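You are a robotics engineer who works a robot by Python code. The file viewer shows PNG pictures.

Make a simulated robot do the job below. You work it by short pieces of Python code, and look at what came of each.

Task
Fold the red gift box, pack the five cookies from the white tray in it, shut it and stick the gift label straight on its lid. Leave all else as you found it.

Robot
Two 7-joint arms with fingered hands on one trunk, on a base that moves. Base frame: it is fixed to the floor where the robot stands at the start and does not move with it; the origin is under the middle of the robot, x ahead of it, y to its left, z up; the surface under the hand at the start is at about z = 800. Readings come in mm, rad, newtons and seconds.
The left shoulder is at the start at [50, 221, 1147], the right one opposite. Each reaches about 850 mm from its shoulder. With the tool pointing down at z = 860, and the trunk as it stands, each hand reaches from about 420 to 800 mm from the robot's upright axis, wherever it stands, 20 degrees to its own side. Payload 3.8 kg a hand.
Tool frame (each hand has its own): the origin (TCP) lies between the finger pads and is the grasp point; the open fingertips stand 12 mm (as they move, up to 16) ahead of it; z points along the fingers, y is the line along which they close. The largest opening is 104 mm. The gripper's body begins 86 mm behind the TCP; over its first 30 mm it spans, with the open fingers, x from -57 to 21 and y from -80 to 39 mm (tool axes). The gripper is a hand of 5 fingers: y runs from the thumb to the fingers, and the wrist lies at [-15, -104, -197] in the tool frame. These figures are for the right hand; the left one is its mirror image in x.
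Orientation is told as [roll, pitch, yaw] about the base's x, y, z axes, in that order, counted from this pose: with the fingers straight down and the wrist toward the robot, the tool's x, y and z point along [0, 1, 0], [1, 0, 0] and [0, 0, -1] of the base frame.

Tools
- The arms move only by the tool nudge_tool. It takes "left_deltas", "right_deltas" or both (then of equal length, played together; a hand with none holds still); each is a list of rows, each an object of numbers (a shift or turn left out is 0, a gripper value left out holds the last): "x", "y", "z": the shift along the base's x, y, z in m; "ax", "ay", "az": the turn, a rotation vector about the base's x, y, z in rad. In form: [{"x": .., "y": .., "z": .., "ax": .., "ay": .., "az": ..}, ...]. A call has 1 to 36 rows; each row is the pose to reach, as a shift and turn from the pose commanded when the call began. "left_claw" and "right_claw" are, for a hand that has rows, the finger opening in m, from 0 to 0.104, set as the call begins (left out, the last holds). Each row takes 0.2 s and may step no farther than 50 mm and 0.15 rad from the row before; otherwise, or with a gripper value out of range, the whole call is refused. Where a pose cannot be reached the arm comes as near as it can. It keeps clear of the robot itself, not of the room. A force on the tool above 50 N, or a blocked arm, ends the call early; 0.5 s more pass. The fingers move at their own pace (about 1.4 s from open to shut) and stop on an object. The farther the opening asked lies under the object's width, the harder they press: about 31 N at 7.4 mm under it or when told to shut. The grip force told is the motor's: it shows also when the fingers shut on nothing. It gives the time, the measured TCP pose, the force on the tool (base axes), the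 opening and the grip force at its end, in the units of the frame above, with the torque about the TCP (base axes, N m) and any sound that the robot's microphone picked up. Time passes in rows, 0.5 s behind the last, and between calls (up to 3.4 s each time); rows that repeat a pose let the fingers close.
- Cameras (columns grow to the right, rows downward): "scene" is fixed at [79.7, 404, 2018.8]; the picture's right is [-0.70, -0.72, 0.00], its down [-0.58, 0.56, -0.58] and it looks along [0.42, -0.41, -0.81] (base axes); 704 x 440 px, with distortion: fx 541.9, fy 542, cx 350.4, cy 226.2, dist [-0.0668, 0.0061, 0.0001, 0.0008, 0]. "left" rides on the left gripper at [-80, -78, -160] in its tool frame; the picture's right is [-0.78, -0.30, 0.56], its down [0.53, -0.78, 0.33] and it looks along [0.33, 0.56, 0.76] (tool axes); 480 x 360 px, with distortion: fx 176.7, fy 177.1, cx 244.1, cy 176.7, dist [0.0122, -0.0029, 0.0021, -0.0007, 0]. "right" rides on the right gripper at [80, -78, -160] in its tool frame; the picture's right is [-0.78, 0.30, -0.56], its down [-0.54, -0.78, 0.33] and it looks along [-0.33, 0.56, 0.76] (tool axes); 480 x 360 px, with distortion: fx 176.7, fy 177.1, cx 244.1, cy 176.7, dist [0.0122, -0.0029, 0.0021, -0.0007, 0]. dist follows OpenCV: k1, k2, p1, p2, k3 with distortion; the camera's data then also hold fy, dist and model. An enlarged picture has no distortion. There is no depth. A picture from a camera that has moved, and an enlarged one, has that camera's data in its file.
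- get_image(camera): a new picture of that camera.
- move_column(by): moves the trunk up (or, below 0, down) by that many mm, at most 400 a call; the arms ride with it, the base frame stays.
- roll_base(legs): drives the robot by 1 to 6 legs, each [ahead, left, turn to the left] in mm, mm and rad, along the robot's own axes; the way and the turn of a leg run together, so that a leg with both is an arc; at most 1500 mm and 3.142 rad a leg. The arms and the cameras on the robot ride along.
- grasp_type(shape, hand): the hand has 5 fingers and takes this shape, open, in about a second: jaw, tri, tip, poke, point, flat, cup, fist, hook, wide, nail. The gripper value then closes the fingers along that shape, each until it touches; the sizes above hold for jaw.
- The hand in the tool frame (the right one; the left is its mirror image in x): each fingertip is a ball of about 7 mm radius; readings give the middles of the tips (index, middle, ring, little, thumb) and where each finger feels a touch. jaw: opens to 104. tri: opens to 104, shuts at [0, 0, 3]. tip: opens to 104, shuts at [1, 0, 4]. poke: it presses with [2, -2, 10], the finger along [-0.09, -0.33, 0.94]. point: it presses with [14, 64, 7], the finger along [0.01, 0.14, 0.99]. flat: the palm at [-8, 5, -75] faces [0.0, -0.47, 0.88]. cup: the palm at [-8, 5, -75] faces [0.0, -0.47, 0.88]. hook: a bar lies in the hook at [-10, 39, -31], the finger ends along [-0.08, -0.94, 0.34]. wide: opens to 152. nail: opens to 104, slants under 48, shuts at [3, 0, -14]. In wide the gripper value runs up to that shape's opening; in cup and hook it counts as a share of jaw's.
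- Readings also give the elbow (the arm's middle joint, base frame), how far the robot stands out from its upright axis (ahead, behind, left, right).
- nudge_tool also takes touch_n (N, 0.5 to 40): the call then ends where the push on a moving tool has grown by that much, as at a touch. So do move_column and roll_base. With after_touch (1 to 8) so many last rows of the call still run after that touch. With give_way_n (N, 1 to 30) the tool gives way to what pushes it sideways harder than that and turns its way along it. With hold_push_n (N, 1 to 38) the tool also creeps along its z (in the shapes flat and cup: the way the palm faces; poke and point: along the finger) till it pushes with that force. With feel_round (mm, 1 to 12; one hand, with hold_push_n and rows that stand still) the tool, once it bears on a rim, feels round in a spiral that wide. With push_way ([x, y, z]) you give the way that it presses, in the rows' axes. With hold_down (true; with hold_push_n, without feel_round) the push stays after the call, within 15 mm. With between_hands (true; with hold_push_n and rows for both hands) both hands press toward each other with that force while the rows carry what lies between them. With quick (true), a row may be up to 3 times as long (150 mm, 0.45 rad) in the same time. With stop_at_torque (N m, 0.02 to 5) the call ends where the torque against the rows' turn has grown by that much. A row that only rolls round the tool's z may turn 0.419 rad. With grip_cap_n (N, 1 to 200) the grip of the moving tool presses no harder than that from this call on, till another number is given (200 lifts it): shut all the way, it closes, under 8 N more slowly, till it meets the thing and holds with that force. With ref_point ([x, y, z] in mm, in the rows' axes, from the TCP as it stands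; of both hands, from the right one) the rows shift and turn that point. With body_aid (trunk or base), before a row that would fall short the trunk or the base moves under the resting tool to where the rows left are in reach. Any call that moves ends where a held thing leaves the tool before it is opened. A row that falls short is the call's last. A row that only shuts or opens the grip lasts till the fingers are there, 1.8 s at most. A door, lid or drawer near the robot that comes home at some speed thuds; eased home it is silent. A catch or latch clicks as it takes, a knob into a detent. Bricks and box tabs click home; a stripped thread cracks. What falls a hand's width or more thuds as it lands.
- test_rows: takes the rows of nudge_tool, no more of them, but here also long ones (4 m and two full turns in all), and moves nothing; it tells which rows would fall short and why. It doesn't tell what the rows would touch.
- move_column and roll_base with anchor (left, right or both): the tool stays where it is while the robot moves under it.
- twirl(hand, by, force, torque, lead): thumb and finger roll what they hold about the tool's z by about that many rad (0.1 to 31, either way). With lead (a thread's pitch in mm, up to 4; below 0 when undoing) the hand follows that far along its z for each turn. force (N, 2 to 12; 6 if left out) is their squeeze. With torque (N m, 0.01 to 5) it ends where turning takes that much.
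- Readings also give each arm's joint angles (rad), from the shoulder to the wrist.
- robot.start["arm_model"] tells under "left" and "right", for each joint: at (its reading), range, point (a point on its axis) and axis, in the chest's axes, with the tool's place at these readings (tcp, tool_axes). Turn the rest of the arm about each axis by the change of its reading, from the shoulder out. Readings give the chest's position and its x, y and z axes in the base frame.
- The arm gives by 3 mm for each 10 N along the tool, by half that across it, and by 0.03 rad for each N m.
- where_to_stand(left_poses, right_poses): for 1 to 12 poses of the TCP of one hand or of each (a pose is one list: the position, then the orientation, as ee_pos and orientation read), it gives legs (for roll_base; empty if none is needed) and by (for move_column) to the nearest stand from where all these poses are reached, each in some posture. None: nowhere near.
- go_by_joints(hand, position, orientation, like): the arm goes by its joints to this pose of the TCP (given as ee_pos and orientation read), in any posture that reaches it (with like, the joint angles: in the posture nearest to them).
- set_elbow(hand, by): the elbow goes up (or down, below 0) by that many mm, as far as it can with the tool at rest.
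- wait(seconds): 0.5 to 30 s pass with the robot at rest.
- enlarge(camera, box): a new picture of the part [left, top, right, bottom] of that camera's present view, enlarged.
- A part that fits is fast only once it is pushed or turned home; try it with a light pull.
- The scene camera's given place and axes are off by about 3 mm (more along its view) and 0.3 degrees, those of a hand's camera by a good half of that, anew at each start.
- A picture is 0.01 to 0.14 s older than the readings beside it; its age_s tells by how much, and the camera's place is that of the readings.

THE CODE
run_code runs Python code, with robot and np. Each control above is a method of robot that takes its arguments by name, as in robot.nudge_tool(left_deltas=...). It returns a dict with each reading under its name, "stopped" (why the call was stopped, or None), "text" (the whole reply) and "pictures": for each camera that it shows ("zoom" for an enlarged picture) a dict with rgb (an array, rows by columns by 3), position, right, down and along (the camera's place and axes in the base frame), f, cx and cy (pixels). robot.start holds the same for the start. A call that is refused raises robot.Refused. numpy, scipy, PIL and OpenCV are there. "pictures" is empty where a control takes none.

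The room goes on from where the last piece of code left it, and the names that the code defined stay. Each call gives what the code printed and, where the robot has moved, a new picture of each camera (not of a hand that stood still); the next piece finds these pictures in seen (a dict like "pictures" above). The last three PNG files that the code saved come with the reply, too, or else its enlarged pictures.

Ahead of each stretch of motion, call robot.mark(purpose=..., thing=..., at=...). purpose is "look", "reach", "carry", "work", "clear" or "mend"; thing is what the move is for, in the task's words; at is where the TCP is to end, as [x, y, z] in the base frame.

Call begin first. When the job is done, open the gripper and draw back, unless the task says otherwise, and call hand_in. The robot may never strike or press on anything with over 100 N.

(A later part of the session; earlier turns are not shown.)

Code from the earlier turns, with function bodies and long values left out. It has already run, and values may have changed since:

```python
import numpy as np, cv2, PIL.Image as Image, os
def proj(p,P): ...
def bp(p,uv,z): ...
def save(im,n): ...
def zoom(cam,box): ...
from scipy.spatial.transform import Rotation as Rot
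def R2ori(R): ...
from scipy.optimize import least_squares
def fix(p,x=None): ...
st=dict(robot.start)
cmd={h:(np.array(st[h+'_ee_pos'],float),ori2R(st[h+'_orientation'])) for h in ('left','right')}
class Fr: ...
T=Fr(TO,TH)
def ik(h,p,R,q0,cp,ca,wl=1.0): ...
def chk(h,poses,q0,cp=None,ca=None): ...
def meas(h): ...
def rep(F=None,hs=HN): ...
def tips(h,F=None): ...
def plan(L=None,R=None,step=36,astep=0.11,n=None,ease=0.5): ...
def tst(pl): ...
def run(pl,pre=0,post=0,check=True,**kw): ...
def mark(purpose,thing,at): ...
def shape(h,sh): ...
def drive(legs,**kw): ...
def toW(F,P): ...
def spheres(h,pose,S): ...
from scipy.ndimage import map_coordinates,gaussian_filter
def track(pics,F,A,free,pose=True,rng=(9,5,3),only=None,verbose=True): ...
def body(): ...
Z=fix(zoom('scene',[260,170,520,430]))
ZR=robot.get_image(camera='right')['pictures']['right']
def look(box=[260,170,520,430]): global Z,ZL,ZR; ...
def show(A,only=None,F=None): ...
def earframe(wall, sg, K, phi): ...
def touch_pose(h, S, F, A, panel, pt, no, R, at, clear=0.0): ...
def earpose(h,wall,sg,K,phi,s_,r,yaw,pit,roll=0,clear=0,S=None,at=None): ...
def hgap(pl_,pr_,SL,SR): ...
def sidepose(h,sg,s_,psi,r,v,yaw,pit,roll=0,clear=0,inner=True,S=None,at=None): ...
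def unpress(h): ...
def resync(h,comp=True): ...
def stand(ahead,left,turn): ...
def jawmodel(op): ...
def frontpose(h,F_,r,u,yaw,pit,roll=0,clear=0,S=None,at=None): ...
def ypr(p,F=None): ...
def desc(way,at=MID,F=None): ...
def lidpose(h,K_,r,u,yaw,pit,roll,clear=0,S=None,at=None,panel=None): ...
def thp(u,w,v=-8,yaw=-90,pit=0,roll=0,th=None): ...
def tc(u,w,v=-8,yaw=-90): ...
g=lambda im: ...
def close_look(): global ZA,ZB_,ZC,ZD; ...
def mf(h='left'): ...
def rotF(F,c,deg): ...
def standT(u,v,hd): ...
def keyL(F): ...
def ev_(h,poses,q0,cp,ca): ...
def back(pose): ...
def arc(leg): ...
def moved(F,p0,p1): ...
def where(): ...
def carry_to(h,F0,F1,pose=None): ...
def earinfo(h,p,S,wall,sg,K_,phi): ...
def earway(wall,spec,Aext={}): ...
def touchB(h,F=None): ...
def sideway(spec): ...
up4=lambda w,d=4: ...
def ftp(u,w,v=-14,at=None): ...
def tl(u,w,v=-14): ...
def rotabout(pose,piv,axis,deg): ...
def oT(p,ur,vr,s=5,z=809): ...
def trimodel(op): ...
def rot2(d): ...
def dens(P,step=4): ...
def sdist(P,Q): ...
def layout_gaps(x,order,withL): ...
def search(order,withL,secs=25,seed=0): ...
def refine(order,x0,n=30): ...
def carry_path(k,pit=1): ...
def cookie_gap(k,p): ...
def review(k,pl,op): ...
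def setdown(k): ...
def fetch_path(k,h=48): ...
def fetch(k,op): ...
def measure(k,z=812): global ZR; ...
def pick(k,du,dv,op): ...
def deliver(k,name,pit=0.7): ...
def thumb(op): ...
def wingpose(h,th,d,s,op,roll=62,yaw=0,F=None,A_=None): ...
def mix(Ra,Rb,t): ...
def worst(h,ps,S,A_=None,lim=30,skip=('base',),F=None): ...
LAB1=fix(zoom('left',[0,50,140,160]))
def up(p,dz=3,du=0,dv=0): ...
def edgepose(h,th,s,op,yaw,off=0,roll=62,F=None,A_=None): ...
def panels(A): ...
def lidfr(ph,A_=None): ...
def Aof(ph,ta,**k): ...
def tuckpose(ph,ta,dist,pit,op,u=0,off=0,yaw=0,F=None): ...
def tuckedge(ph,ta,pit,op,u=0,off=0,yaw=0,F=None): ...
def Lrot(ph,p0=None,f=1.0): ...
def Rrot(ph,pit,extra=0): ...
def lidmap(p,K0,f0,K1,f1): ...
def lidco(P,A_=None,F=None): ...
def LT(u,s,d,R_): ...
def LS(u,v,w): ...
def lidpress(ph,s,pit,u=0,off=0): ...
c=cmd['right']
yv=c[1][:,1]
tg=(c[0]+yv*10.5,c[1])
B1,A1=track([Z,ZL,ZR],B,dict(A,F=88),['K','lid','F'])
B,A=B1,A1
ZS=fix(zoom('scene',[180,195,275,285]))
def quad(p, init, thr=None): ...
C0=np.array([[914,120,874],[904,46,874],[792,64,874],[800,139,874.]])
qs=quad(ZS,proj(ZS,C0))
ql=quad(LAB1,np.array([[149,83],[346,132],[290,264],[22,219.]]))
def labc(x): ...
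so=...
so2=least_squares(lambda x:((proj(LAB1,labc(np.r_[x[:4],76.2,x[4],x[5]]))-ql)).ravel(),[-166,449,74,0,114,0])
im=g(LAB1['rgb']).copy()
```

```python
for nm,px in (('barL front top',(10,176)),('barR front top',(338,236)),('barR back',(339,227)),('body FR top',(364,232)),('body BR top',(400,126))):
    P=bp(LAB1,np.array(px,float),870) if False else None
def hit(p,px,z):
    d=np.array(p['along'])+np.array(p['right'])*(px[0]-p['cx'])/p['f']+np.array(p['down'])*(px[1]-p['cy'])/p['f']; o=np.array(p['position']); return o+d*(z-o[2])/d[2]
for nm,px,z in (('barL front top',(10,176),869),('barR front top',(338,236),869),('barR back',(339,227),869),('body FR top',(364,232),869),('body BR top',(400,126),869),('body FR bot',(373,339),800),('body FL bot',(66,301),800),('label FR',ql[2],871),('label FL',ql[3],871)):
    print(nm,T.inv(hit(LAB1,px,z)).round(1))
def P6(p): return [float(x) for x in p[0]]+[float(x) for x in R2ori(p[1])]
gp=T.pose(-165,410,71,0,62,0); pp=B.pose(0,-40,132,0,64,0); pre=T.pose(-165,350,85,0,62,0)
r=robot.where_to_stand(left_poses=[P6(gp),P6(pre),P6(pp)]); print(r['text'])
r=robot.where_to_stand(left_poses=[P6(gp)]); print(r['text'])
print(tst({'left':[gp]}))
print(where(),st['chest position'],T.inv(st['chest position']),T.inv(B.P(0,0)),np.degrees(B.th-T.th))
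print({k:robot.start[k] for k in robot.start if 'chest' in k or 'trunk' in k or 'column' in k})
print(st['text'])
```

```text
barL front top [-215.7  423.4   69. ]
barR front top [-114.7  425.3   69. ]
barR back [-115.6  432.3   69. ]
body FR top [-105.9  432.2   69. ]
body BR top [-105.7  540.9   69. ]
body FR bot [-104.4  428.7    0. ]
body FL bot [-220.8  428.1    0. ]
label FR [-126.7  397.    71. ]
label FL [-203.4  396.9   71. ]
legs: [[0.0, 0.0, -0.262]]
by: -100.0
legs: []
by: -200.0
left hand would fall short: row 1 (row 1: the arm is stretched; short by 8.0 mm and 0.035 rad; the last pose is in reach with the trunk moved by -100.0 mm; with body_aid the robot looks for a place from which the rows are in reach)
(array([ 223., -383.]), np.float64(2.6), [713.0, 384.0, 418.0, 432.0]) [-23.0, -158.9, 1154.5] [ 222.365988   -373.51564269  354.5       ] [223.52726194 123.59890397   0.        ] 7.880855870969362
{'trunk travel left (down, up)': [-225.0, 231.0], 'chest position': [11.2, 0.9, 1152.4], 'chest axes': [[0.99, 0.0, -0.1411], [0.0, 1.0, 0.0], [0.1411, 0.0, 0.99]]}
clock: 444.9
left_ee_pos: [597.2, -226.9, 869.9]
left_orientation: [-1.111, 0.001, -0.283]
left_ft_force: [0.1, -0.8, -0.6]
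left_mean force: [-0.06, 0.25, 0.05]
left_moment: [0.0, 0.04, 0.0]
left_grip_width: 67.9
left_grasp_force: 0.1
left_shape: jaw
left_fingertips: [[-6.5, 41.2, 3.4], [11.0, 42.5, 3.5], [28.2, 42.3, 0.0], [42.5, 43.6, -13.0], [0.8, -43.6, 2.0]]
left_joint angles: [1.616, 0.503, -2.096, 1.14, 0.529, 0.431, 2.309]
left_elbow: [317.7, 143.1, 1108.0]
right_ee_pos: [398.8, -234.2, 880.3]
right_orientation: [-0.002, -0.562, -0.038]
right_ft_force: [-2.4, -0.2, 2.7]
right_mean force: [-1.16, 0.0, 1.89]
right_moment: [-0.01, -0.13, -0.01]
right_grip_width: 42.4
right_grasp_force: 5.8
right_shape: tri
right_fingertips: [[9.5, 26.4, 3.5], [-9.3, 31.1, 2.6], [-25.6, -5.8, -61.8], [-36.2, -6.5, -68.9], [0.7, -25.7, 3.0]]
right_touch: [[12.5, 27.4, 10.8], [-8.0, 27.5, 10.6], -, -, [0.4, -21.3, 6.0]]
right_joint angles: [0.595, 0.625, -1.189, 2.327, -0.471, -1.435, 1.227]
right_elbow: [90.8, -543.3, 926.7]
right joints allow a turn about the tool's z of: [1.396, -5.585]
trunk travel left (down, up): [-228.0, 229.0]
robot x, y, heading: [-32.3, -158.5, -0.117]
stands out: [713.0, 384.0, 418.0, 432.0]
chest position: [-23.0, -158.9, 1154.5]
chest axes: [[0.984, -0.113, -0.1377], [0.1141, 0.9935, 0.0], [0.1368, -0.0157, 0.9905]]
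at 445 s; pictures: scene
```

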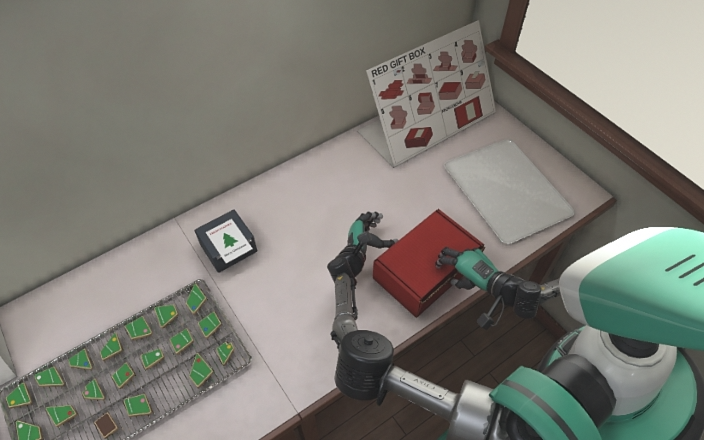

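```python
def labR(F,beta,psi):
    # hand with its closing axis square to a label tilted by beta (far end down), swung by psi about that axis
    R_=F.R(0,90-beta,0); return Rot.from_rotvec(R_[:,1]*np.radians(psi)).as_matrix()@R_
def bestik(h,p,R_,cp,ca,q0):
    q,e,pts=ik(h,p,R_,q0,cp,ca); return q,e,pts
qn=np.array([0.8,0.5,-0.5,1.2,0.5,-0.5,0.0])
for (u,v,hd,dz) in ((224,-383,2.6,-100),(224,-383,-12,0),(224,-383,-12,-80),(150,-383,-10,0),(150,-360,2.6,0),(120,-350,-10,0),(120,-383,-15,0),(100,-383,-20,0)):
    cp,ca=stand(*standT(u,v,hd)); cp=cp+np.array([0,0,dz])
    for psi in (0,-20):
        out=[]
        for F_,pos,be in ((T,(-165,408,71),28),(B,(0,-42,130),24)):
            q,e,pts=bestik('left',F_.P(*pos),labR(F_,be,psi),cp,ca,qn); out.append('e%.0f d%.0f q%s el%s ww%.0f'%(e,np.linalg.norm(pts[5]-pts[1]),np.round(q[3:],1).tolist(),T.inv(pts[3]).round().tolist(),pts[5][2]-800))
        print((u,v,hd,dz,psi),' | '.join(out))
```

```text
(224, -383, 2.6, -100, 0) e0 d587 q[0.9, 0.6, 0.2, 0.2] el[-148.0, -142.0, 98.0] ww71 | e0 d346 q[2.2, -1.3, -1.2, 1.1] el[-22.0, -265.0, -32.0] ww115
(224, -383, 2.6, -100, -20) e3 d623 q[0.2, 0.2, 0.8, 1.1] el[-116.0, -90.0, 162.0] ww65 | e0 d309 q[2.3, -1.1, -0.7, 1.1] el[-42.0, -330.0, -41.0] ww108
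(224, -383, -12, 0, 0) e0 d584 q[0.9, 0.6, 0.4, 0.2] el[-139.0, -130.0, 159.0] ww71 | e0 d359 q[2.1, -1.7, -1.1, 1.4] el[-27.0, -318.0, 60.0] ww115
(224, -383, -12, 0, -20) e2 d623 q[0.2, 0.2, 0.9, 1.0] el[-107.0, -60.0, 215.0] ww65 | e0 d329 q[2.2, -1.7, -0.7, 1.7] el[-67.0, -354.0, 75.0] ww108
(224, -383, -12, -80, 0) e0 d551 q[1.2, 0.6, 0.1, 0.1] el[-155.0, -143.0, 82.0] ww71 | e0 d313 q[2.3, -1.5, -1.2, 1.1] el[-31.0, -261.0, -19.0] ww115
(224, -383, -12, -80, -20) e0 d593 q[0.8, 0.4, 0.6, 0.9] el[-183.0, -111.0, 150.0] ww63 | e0 d275 q[2.4, -1.3, -0.7, 1.3] el[-62.0, -327.0, -11.0] ww108
(150, -383, -10, 0, 0) e0 d569 q[1.0, 0.6, 0.3, -0.1] el[-172.0, -139.0, 129.0] ww71 | e0 d415 q[1.9, -1.7, -1.2, 1.4] el[-45.0, -285.0, 56.0] ww115
(150, -383, -10, 0, -20) e0 d603 q[0.7, 0.4, 0.6, 0.7] el[-208.0, -103.0, 186.0] ww63 | e0 d375 q[2.0, 1.1, 0.5, -1.4] el[-31.0, -387.0, 71.0] ww108
(150, -360, 2.6, 0, 0) e0 d588 q[0.9, 0.6, 0.3, -0.1] el[-171.0, -136.0, 144.0] ww71 | e0 d435 q[1.8, -1.7, -1.2, 1.4] el[-43.0, -290.0, 59.0] ww115
(150, -360, 2.6, 0, -20) e0 d620 q[0.4, 0.3, 0.7, 0.8] el[-178.0, -91.0, 201.0] ww63 | e0 d395 q[2.0, 1.3, 0.6, -1.5] el[-43.0, -376.0, 62.0] ww108
(120, -350, -10, 0, 0) e0 d536 q[1.3, 0.6, 0.2, -0.2] el[-181.0, -143.0, 98.0] ww71 | e0 d427 q[1.8, -1.8, -1.2, 1.4] el[-52.0, -272.0, 58.0] ww115
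(120, -350, -10, 0, -20) e0 d567 q[1.0, 0.6, 0.5, 0.5] el[-262.0, -113.0, 165.0] ww63 | e0 d383 q[2.0, 1.0, 0.6, -1.4] el[-50.0, -372.0, 79.0] ww108
(120, -383, -15, 0, 0) e0 d550 q[1.2, 0.6, 0.2, -0.2] el[-179.0, -142.0, 109.0] ww71 | e0 d425 q[1.8, -1.7, -1.3, 1.4] el[-56.0, -261.0, 57.0] ww115
(120, -383, -15, 0, -20) e0 d582 q[0.9, 0.6, 0.5, 0.6] el[-246.0, -110.0, 175.0] ww63 | e0 d382 q[2.0, -1.7, -0.9, 1.6] el[-106.0, -296.0, 57.0] ww108
(100, -383, -20, 0, 0) e0 d533 q[1.3, 0.5, 0.1, -0.2] el[-180.0, -144.0, 96.0] ww71 | e0 d428 q[1.8, -1.7, -1.4, 1.3] el[-67.0, -232.0, 58.0] ww115
(100, -383, -20, 0, -20) e0 d565 q[1.1, 0.6, 0.5, 0.5] el[-267.0, -112.0, 167.0] ww63 | e0 d383 q[2.0, -1.8, -0.8, 1.6] el[-103.0, -301.0, 59.0] ww108
at 445 s; pictures: none, as the robot has not moved
```

```python
resync('right'); resync('left')
cR=cmd['right']; cL=cmd['left']
RL=labR(T,27,0)
wL=[(cL[0]+B.V(-45,18,14),mix(cL[1],RL,0.08)),(T.P(10,285,125),mix(cL[1],RL,0.5)),(T.P(-135,300,115),RL)]
wR=[(cR[0]+B.V(0,-8,14),cR[1]),(cR[0]+B.V(3,-5,55),mix(cR[1],B.R(10,15,0),0.5)),(B.P(10,-30,175),B.R(15,12,0))]
pl=plan(L=wL,R=wR,step=34); print(len(pl['left']),worst('left',pl['left'],jawmodel(68)),worst('right',pl['right'][1:],trimodel(50)),tst(pl))
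print([round(min(c[2]-800-r for n,c,r in spheres('left',p,jawmodel(68)))) for p in pl['left']])
chk('left',pl['left'][::3]+pl['left'][-1:],np.array(st['left_joint angles']))
```

```text
18 {'K': ('t1', 6.0, 0), 'lid': ('t1', 6.0, 0), 'wl': ('t1', 25.1, 2), 'eKl': ('t1', 27.6, 2), 'Sl': ('t1', 28.5, 3), 'Il': ('t1', 27.7, 2)} {'lid': ('m0', 9.2, 0), 'tuck': ('t0', 20.2, 0), 'F': ('t0', 10.8, 0)} every row is in reach
[37, 45, 54, 65, 78, 88, 93, 95, 95, 92, 89, 86, 83, 80, 77, 74, 71, 67]
   l [ 1.6   0.56 -2.02  1.17  0.38  0.39  2.37] err 0.0 elbow [ 313.  159. 1107.] wrist [549.  -9. 951.]
   l [ 1.65  0.71 -2.01  1.29  0.38  0.27  2.23] err 0.0 elbow [ 297.  197. 1123.] wrist [543.  33. 978.]
   l [ 1.58  0.89 -1.82  1.47  0.64  0.03  1.65] err 0.0 elbow [ 267.  241. 1117.] wrist [ 519.   63. 1003.]
   l [ 1.    0.96 -1.06  1.57  0.33 -0.19  1.36] err 0.0 elbow [ 219.  261. 1037.] wrist [496.  87. 996.]
   l [ 0.59  0.79 -0.52  1.57 -0.02 -0.19  1.14] err 0.0 elbow [180. 238. 965.] wrist [483. 109. 967.]
   l [ 0.43  0.54 -0.19  1.5  -0.26 -0.04  0.9 ] err 0.0 elbow [157. 189. 914.] wrist [480. 127. 931.]
   l [ 0.41  0.42 -0.06  1.43 -0.3   0.07  0.73] err 0.0 elbow [154. 161. 899.] wrist [482. 136. 911.]
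at 445 s; pictures: scene
```

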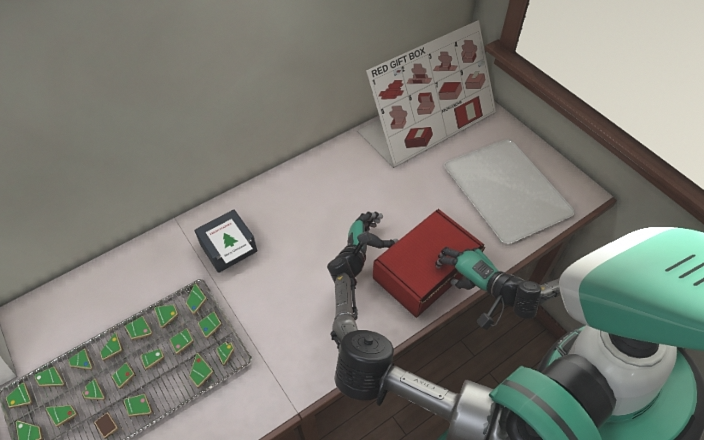

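```python
mark('reach','gift label',wL[-1][0])
r=run(pl,right_claw=0.050); rep(B); print(T.inv(st['left_elbow']),st['stands out'])
look([330,150,510,335]); B1,A1=track([Z,ZR],B,dict(A),['K','lid','F']); show(A1,F=B1)
```

```text
t 449.7 stopped: None
  left uvw [-332.5  227.3  115.5] ypr [-7.8 62.7 -0.1] err [3.5 1.5 0.5] F [ 0.3 -0.2 -0.3] M [-0.01, 0.03, 0.01] w 67.9 0.1 q [ 0.42  0.29  0.08  1.41 -1.21  0.17  1.49]
  right uvw [  9.6 -32.2 175.4] ypr [14.9 12.1  0.2] err [-2.2  0.4  0.4] F [0.5 0.3 0.2] M [0.05, 0.02, -0.02] w 49.7 0.1 q [ 0.89  0.57 -0.78  2.26  0.5  -1.55  0.73]
[ -93.18598225 -244.03852474   91.        ] [736.0, 384.0, 394.0, 428.0]
shift [-0.1  0.1  0.2] {'K': 89.7, 'lid': 92.4, 'F': 84.3} n 336 med 0.37
at 450 s; pictures: scene, right, left, o1.png, o2.png, o3.png
```

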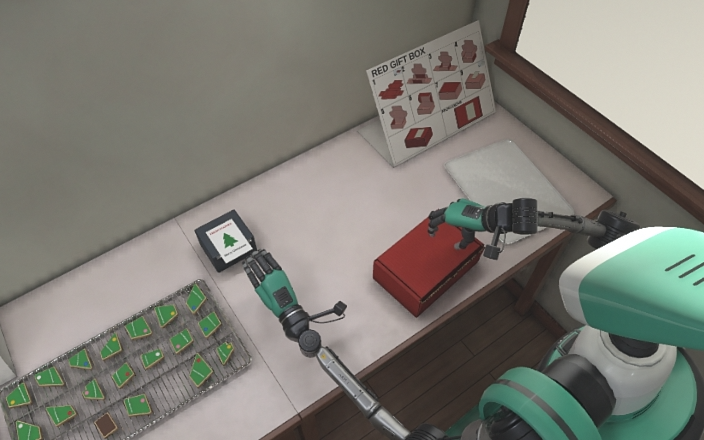

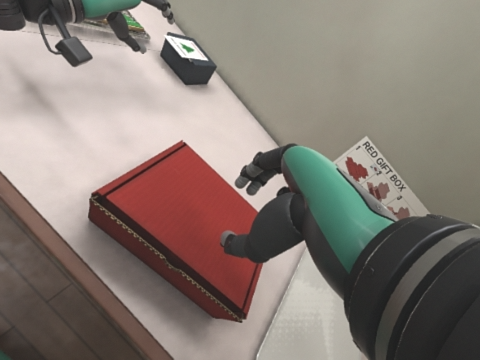

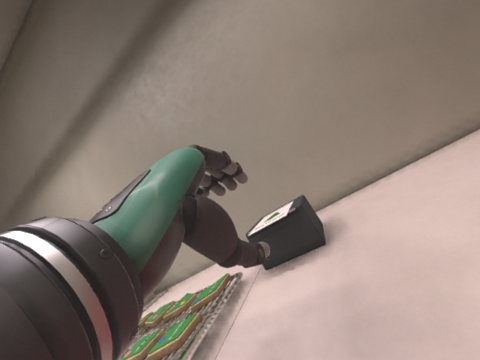

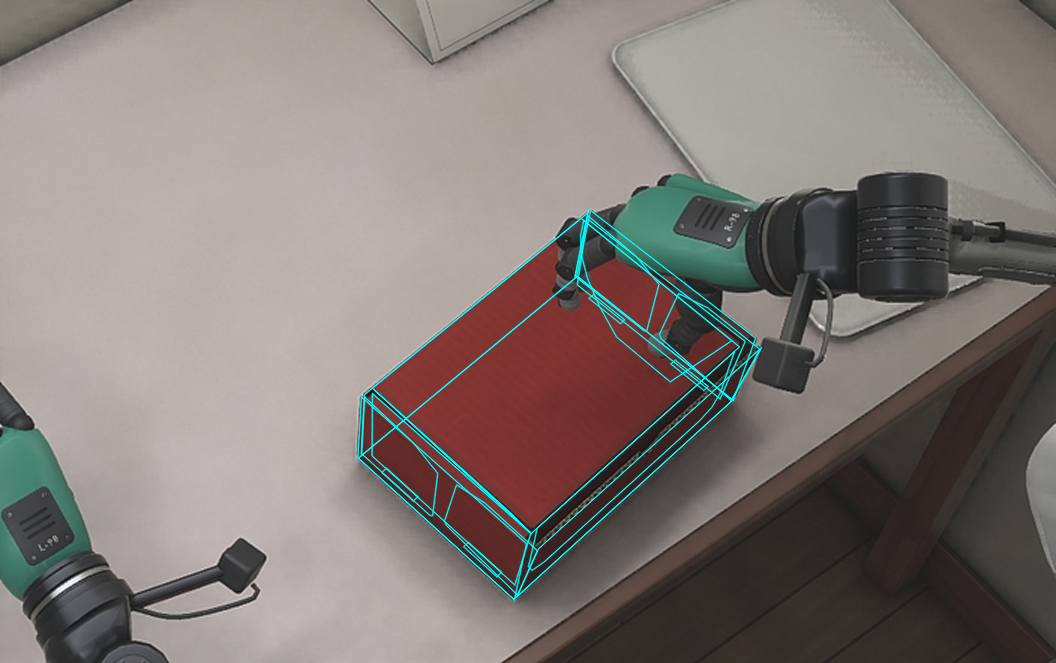

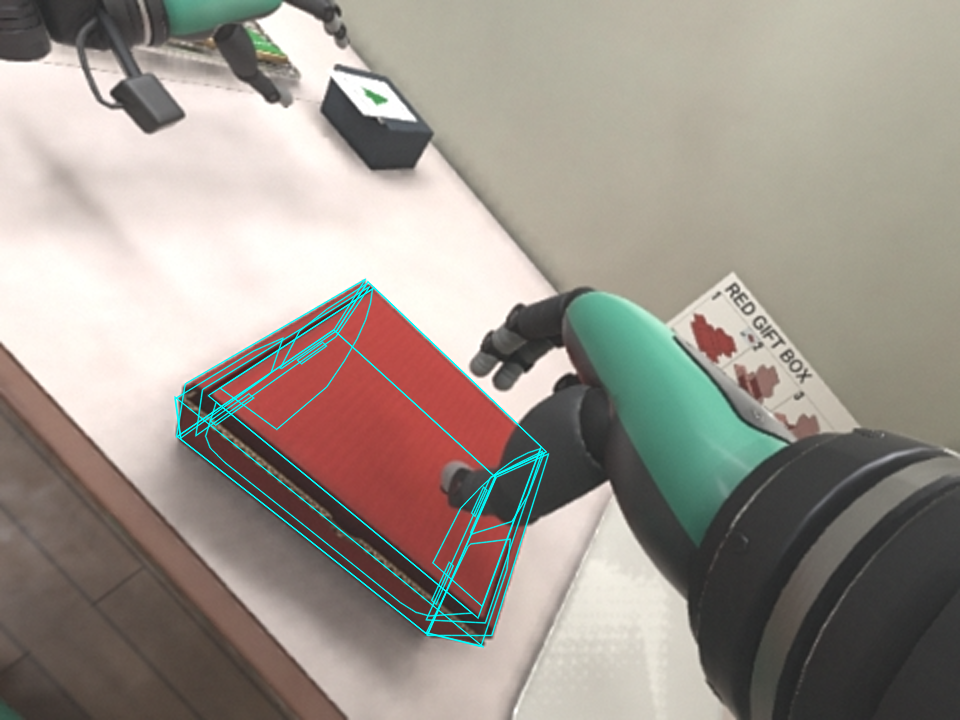

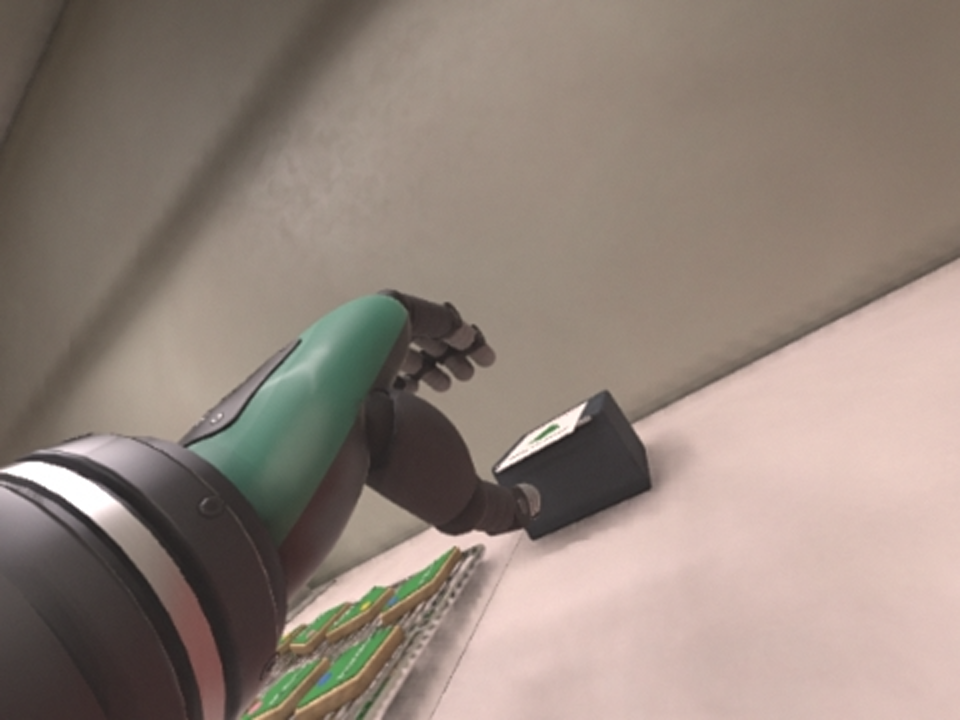

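```python
B,A=B1,A1
mark('reach','gift label',cmd['left'][0])
leg=standT(223,-383,-12); print(leg)
drive([[0.,0.,float(leg[2])]],anchor='left'); shape('left','tri'); rep(T); print(where(),T.inv(st['left_elbow']),T.inv(st['right_elbow']))
ZL=robot.get_image(camera='left')['pictures']['left']
LC=labc(np.array([-165,454.3,70.8,0,76.4,115,0]))
c=proj(ZL,LC).mean(0); LAB2=fix(zoom('left',[int(c[0]-50),int(c[1]-35),int(c[0]+50),int(c[1]+40)]))
im=g(LAB2['rgb']).copy(); cv2.polylines(im,[(proj(LAB2,LC)*16).round().astype(np.int32)],True,(255,0,0),1,cv2.LINE_AA,4); save(cv2.resize(im,None,fx=2,fy=2),'a2.png')
```

```text
(np.float64(-0.22032015682978107), np.float64(0.4889007181217627), np.float64(-0.2552039731077455))
None [-38.2, -160.2, -0.371] [-25.0, -162.4, 1154.8]
left tri [[-8.1, 58.8, 3.3], [8.9, 59.8, 2.4], [25.2, -7.0, -52.2], [36.9, -9.0, -57.4], [-0.7, -58.7, 1.6]]
t 453.3 stopped: None
  left uvw [-138.6  302.6  113.8] ypr [ 0.  62.7 -0. ] err [-0.1  0.2  0. ] F [-1.1 -0.5 -0.3] M [0.02, -0.03, -0.02] w 97.8 0.0 q [ 0.11  0.41  0.37  1.62 -1.09  0.11  1.51]
  right uvw [356.6  75.4 176.6] ypr [ 8.2 12.1  0.1] err [0.1 0.2 0.1] F [ 0.2  0.  -0.4] M [-0.01, 0.02, -0.02] w 49.7 0.1 q [ 0.89  0.57 -0.78  2.26  0.5  -1.55  0.73]
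(array([ 226., -388.]), np.float64(-11.9), [639.0, 375.0, 543.0, 428.0]) [-100.40425316 -244.51451316   86.6       ] [ 627.35034526 -220.66908442  177.        ]
at 454 s; pictures: scene, right, left, a2.png
```

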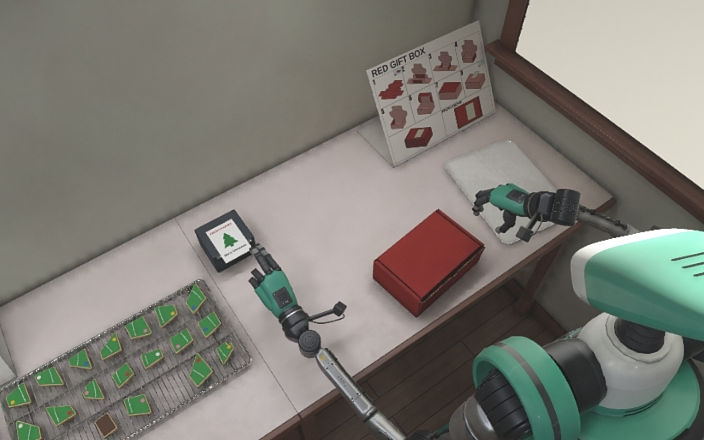

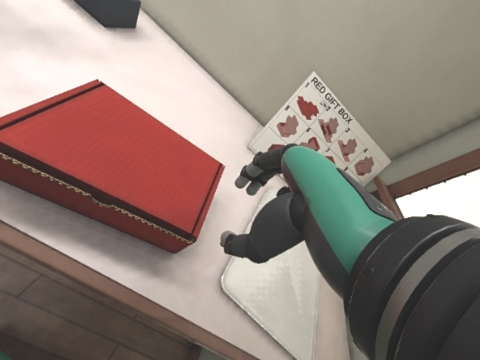

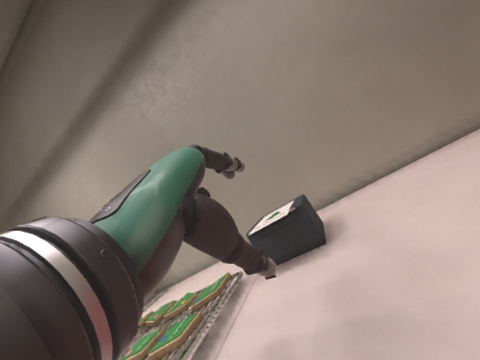

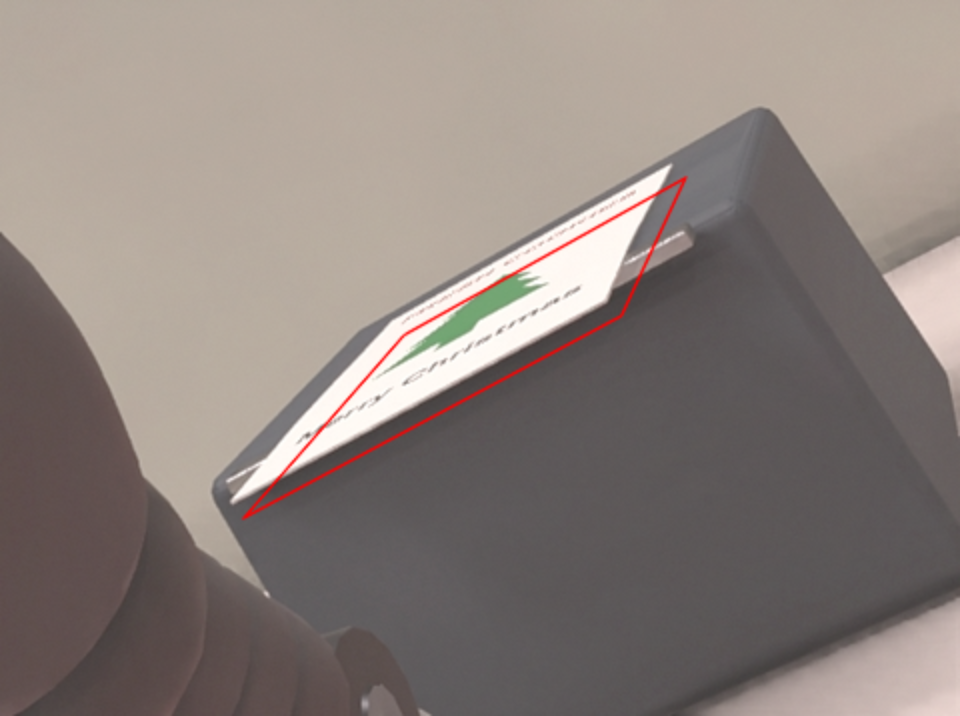

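```python
q2=np.array([[390,321],[672,166],[609,302],[231,502.]])/2-0.25
so=least_squares(lambda x:np.r_[((proj(LAB2,labc(np.r_[x[:4],76.2,115,0]))-q2)/(LAB2['f']/300)).ravel(),0.7*((proj(LAB1,labc(np.r_[x[:4],76.2,115,0]))-ql)/(LAB1['f']/280)).ravel()],[-166,449,74,0]); print(so.x.round(1),so.fun.round(1))
so3=least_squares(lambda x:((proj(LAB2,labc(np.r_[x[:4],76.2,115,0]))-q2)).ravel(),[-166,449,74,0]); print(so3.x.round(1),so3.fun.round(1))
LX=np.r_[so.x,76.2,115,0]
vE=LX[1]-57.5
pre=(T.P(LX[0],vE-24,LX[2]+5),RL)
wL=[(T.P(LX[0]+6,vE-58,LX[2]+15),RL),pre]
pl=plan(L=wL,step=20); print(len(pl['left']),tst(pl),tst({'left':[(T.P(LX[0],vE+15,LX[2]+3),RL)]}))
mark('reach','gift label',pre[0])
r=run(pl,left_claw=0.032); rep(T,['left']); print(tips('left',T),T.inv(st['left_elbow']))
ZL=robot.get_image(camera='left')['pictures']['left']; LC=labc(LX)
c=proj(ZL,LC).mean(0); LAB3=fix(zoom('left',[int(c[0]-65),int(c[1]-55),int(c[0]+55),int(c[1]+45)]))
im=g(LAB3['rgb']).copy(); cv2.polylines(im,[(proj(LAB3,LC)*16).round().astype(np.int32)],True,(255,0,0),1,cv2.LINE_AA,4)
for t in tips('left',T)[[0,1,4]]: cv2.circle(im,tuple(proj(LAB3,toW(T,t)[None])[0].round().astype(int)),2,(0,255,255),-1)
save(cv2.resize(im,None,fx=2,fy=2),'a2.png')
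```

```text
[-1.638e+02  4.506e+02  7.440e+01  2.000e-01] [ 0.9  0.5  1.  -0.2  0.7 -0.8  0.2  0.3 -0.7 -0.3 -0.1 -0.1  0.  -0.1
 -1.  -0.2]
[-1.654e+02  4.531e+02  7.430e+01  3.000e-01] [ 1.2  1.8  0.4  0.3 -0.8 -1.7 -0.2  0.3]
5 every row is in reach every row is in reach
t 457.7 stopped: None
  left uvw [-163.2  370.    79.2] ypr [ 0.1 62.7 -0.2] err [ 0.8 -0.7 -0.2] F [-0.1 -0.9  0. ] M [0.02, 0.03, -0.01] w 33.1 10.5 q [ 0.46  0.31  0.48  1.16 -1.06  0.38  1.2 ]
[[-155.3  382.    95.9]
 [-171.3  381.5   98.6]
 [-188.7  317.2   98.8]
 [-199.2  311.4  100. ]
 [-162.3  363.5   62. ]] [ -64.85792596 -160.4431826   101.7       ]
at 458 s; pictures: scene, left, a2.png
```

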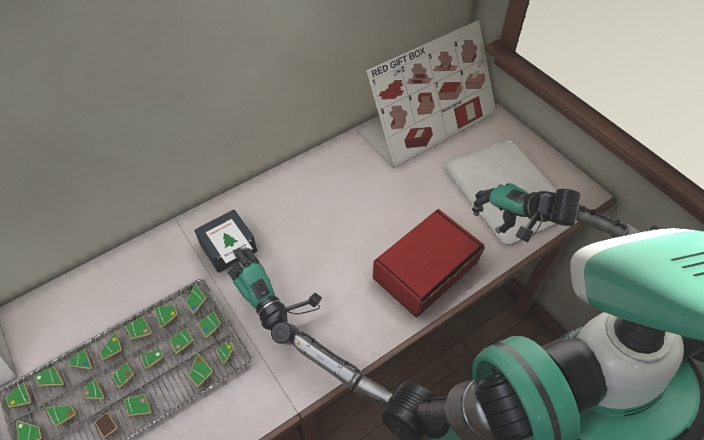

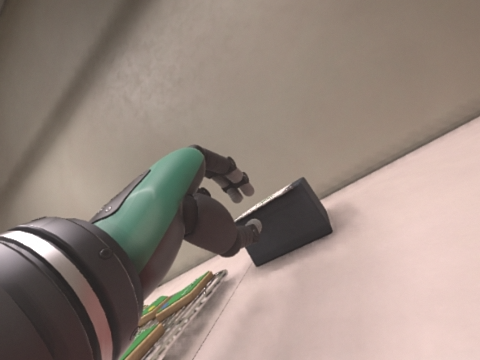

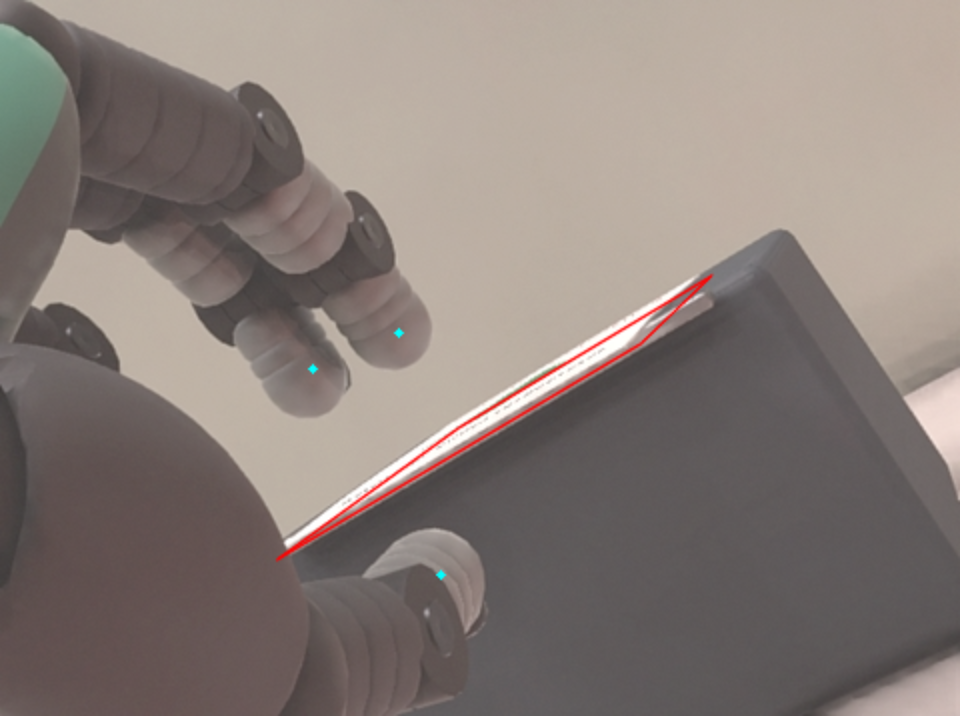

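```python
m=T.inv(meas('left')[0]); c=cmd['left']; tg=(c[0]+T.V(-164.6-m[0],408.5-m[1],77.4-m[2]),c[1])
mark('reach','gift label',tg[0])
r=run(plan(L=[tg],n=5,ease=0.5),touch_n=2.5); rep(T,['left']); print(tips('left',T)[[0,1,4]])
if not r['stopped']:
    r=run({'left':[cmd['left']]*6},left_claw=0.0,grip_cap_n=8); rep(T,['left']); print(tips('left',T)[[0,1,4]],touchB('left',T))
LAB4=fix(zoom('left',[190,150,330,270])); save(cv2.resize(g(LAB4['rgb']),None,fx=2,fy=2),'a2.png'); ZS=fix(zoom('scene',[180,195,290,295])); save(g(ZS['rgb']),'a1.png')
```

```text
t 459.6 stopped: None
  left uvw [-165.9  407.    78.2] ypr [ 0.  62.7 -0. ] err [-0.4  0.8  0.6] F [-0.2 -0.4 -0.1] M [-0.01, 0.01, -0.04] w 31.7 0.0 q [ 0.65  0.32  0.51  0.92 -1.03  0.45  1.06]
[[-158.4  420.8   97.2]
 [-175.2  421.2   96.7]
 [-165.6  398.6   54.8]]
t 462.2 stopped: None
  left uvw [-164.9  407.4   79.3] ypr [-0.1 63.1  0.2] err [-0.2 -0.3  1.7] F [-1.1  0.7  2.1] M [0.04, -0.09, 0.03] w 1.7 8.5 q [ 0.65  0.32  0.52  0.92 -1.03  0.46  1.05]
  | left_mean force: [0.18, 0.01, 1.42]
  | left_touch: [[-7.4, 0.2, 5.9], [7.8, 0.7, 7.4], -, -, [0.1, -4.0, -2.5]]
  | right_mean force: [-0.05, -0.17, 0.08]
[[-156.5  413.4   81.8]
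 [-173.3  413.4   82.9]
 [-165.4  405.6   71.7]] [[-157.5, 412.7, 76.8], [-172.7, 414.3, 76.6], [-165.0, 403.3, 76.9]]
at 462 s; pictures: scene, left, a2.png, a1.png
```

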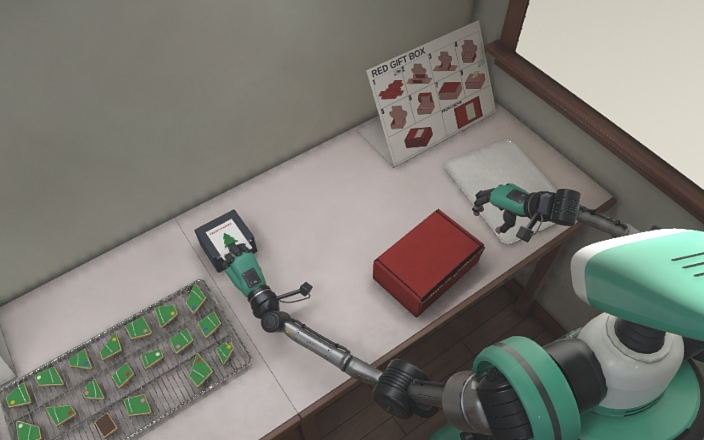

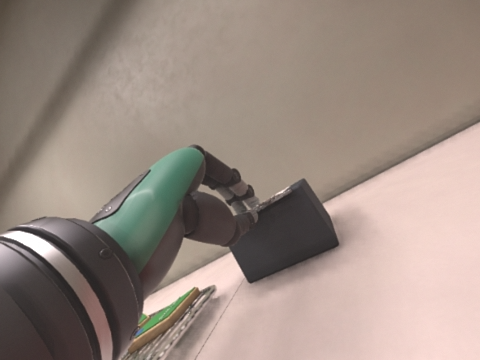

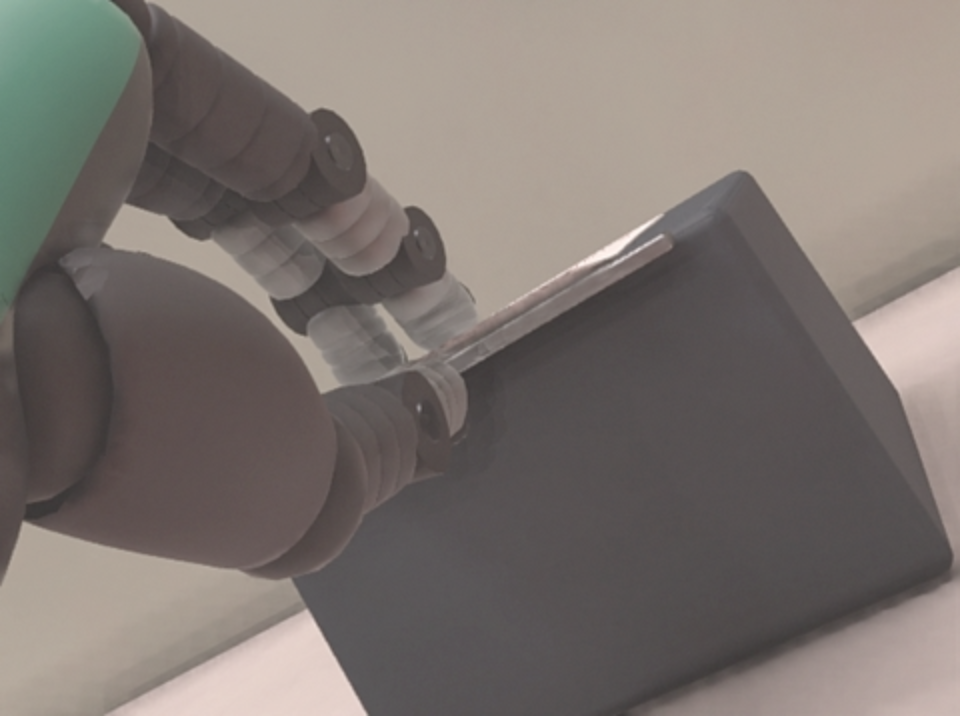

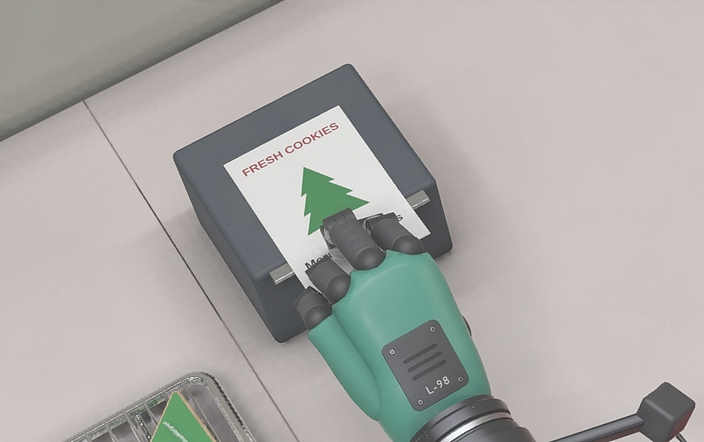

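```python
c=cmd['left']; tg=(c[0]+T.V(0,-12,30),c[1])
mark('carry','gift label',tg[0])
r=run(plan(L=[tg],n=7,ease=0.3),touch_n=5); rep(T,['left']); print(tips('left',T)[[0,1,4]],touchB('left',T))
LAB4=fix(zoom('left',[190,150,330,270])); save(cv2.resize(g(LAB4['rgb']),None,fx=2,fy=2),'a2.png'); ZS=fix(zoom('scene',[180,195,290,295])); save(g(ZS['rgb']),'a1.png')
```

```text
t 463.4 stopped: stopped in row 3 (left hand): the force on the tool changed by as much as was asked; the commanded pose now lies on the row's line, as far along as the tool got
  left uvw [-166.  405.   85.] ypr [-0.1 63.   0.1] err [-0.4 -0.1  0.6] F [ 1.1 -0.8  2.2] M [0.0, -0.03, 0.01] w 1.1 8.1 q [ 0.63  0.33  0.5   0.95 -1.03  0.44  1.09]
  | left_touch: [[-7.2, -1.4, 4.8], [9.4, -1.8, 5.8], -, -, [-0.3, -3.0, 1.3]]
[[-158.6  408.9   87.5]
 [-175.8  409.8   86.5]
 [-164.8  403.1   76.9]] [[-158.8, 408.7, 81.6], [-175.4, 409.4, 80.8], [-165.7, 404.8, 81.7]]
at 463 s; pictures: scene, left, a2.png, a1.png
```

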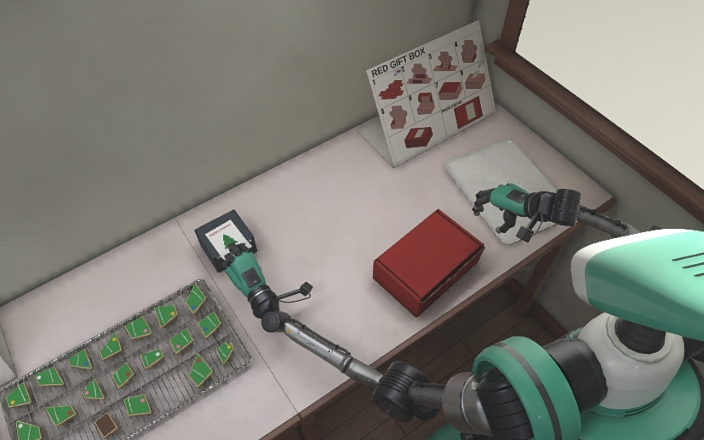

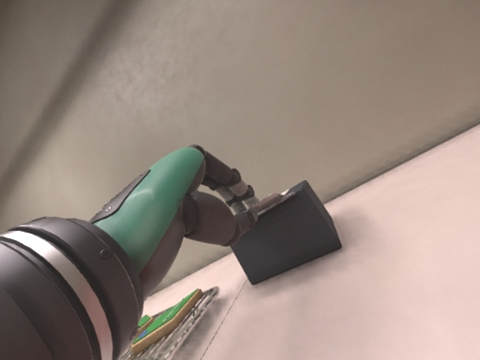

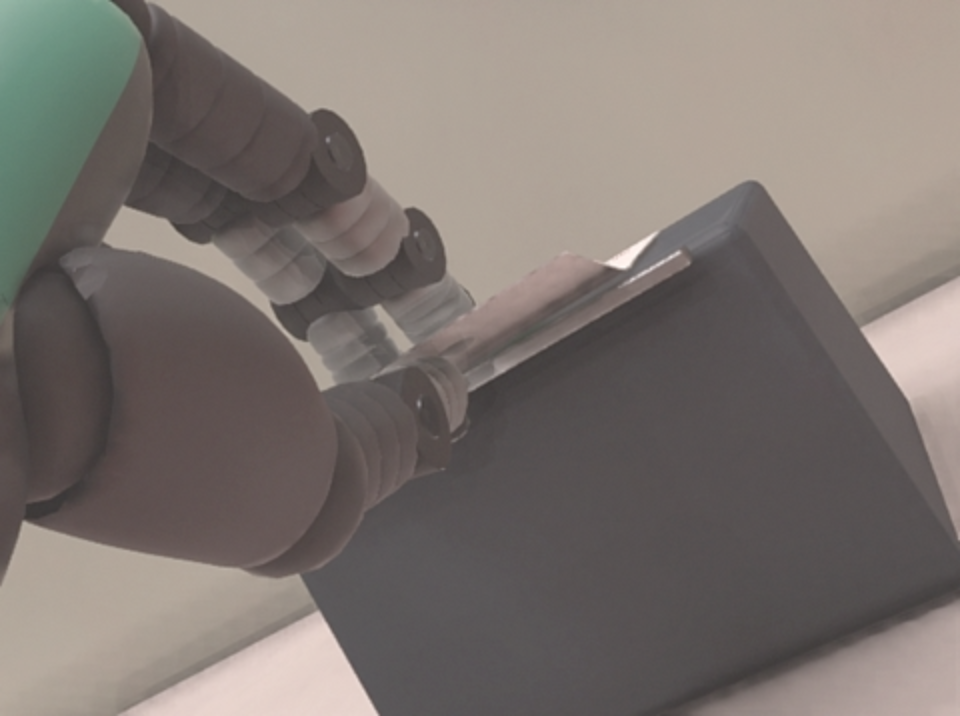

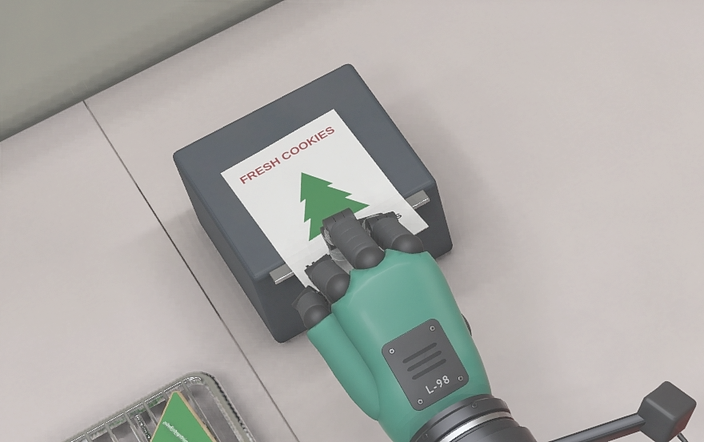

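```python
c=cmd['left']; w1=(c[0]+T.V(2,-12,35),c[1]); w2=(c[0]+T.V(20,-45,75),c[1])
mark('carry','gift label',w2[0])
r=run(plan(L=[w1],n=5,ease=0.3),touch_n=7); rep(T,['left'])
if not r['stopped']: r=run(plan(L=[w2],n=4,ease=0.4)); rep(T,['left'])
print(tips('left',T)[[0,1,4]],touchB('left',T))
LAB4=fix(zoom('left',[190,140,340,280])); save(cv2.resize(g(LAB4['rgb']),None,fx=2,fy=2),'a2.png'); ZS=fix(zoom('scene',[180,195,290,295])); save(g(ZS['rgb']),'a1.png')
```

```text
t 465.3 stopped: None
  left uvw [-162.   391.7  117.4] ypr [-0.2 62.8  0.2] err [-2.  -1.8 -2. ] F [-0.6  0.1  0. ] M [-0.04, 0.01, 0.01] w 1.1 7.8 q [ 0.52  0.4   0.37  1.16 -1.06  0.29  1.31]
  | left_touch: [[-9.5, -0.7, 2.9], [9.2, -1.8, 3.2], -, -, [-0.6, -1.7, 2.3]]
t 466.6 stopped: None
  left uvw [-144.8  359.7  158.4] ypr [ 0.  62.9  0.1] err [-1.  -1.2 -1. ] F [-0.1 -0.1 -0.9] M [0.02, -0.01, 0.01] w 0.1 8.2 q [ 0.3   0.63  0.18  1.46 -1.02  0.    1.6 ]
  | left_touch: [[-9.2, -1.8, 2.8], [9.1, -1.5, 1.8], -, -, [0.5, -1.4, 2.9]]
[[-137.4  363.6  160.9]
 [-153.5  364.9  159.7]
 [-145.3  357.6  150.2]] [[-135.6, 361.4, 155.5], [-153.9, 360.6, 156.3], [-145.3, 361.6, 155.8]]
at 467 s; pictures: scene, left, a2.png, a1.png
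```

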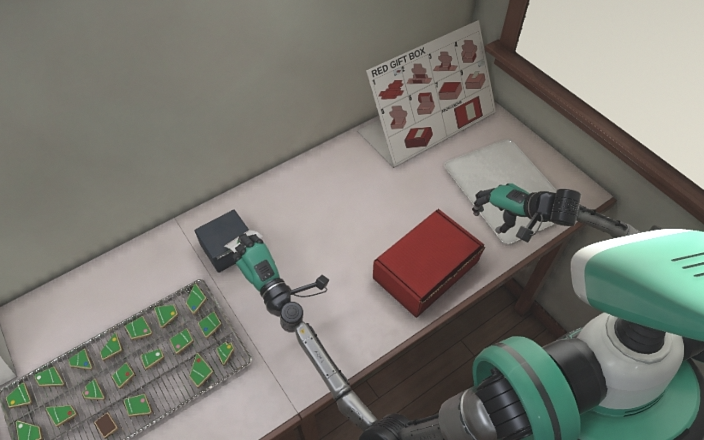

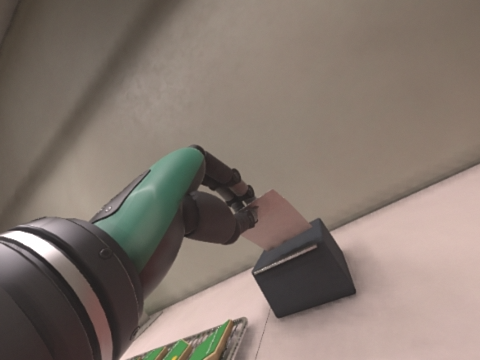

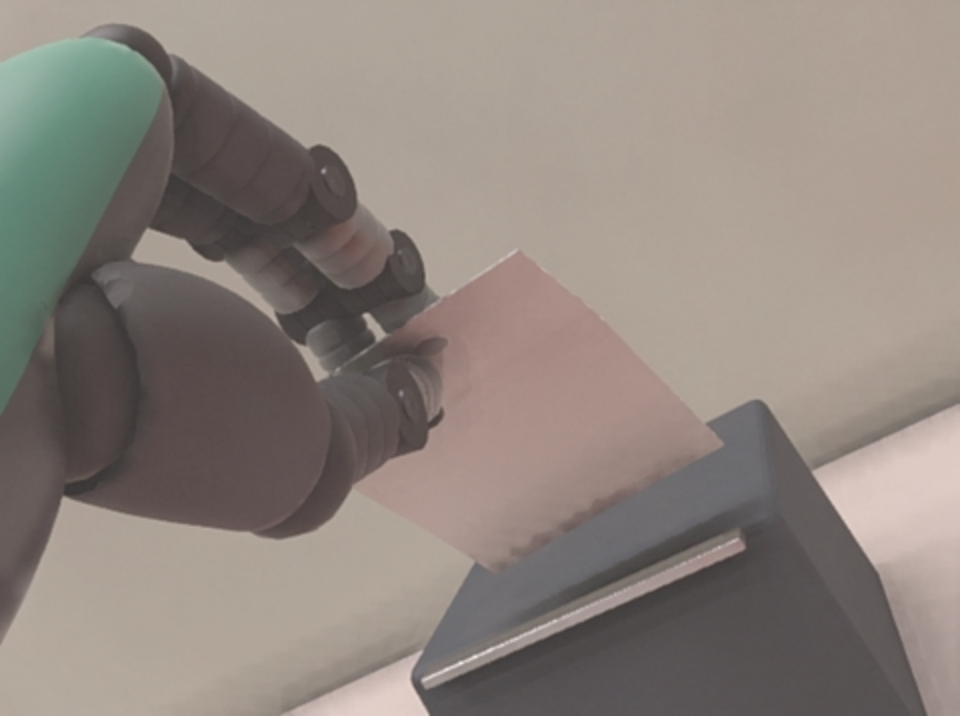

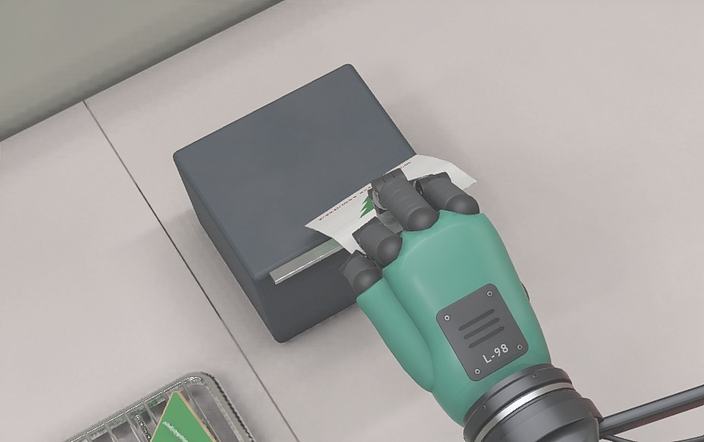

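```python
def rayd(p,px):
    d=np.array(p['along'])+np.array(p['right'])*(px[0]-p['cx'])/p['f']+np.array(p['down'])*(px[1]-p['cy'])/p['f']; return np.array(p['position'],float),d/np.linalg.norm(d)
def tri2(obs):
    M=np.zeros((3,3)); b=np.zeros(3)
    for p,px in obs:
        o,d=rayd(p,px); Q=np.eye(3)-np.outer(d,d); M+=Q; b+=Q@o
    X=np.linalg.solve(M,b); return X,[round(float(np.linalg.norm(np.cross(X-rayd(p,px)[0],rayd(p,px)[1]))),1) for p,px in obs]
h2=lambda a:np.array(a)/2-0.25
for nm,a,b in (('FL',(495,572),(305,225)),('FR',(722,442),(412,155)),('NR',(518,250),(476,180))):
    X,e=tri2([(LAB4,h2(a)),(ZS,np.array(b,float))]); p,R_=meas('left'); print(nm,T.inv(X).round(1),e,'tool',((X-p)@R_).round(1))
zz=fix(zoom('scene',[215,222,265,262])); save(g(zz['rgb']),'a1.png')
zz2=fix(zoom('left',[235,180,320,260])); save(cv2.resize(g(zz2['rgb']),None,fx=2,fy=2),'a2.png')
```

```text
FL [-186.2  434.3   87.8] [1.2, 1.2] tool [ 41.2 -28.8  98.7]
FR [-112.1  440.5   90.5] [2.2, 2.2] tool [-33.  -23.5 102.7]
NR [-108.2  353.8  162.9] [0.8, 0.8] tool [-36.6   1.3  -7.4]
at 467 s; pictures: a1.png, a2.png
```

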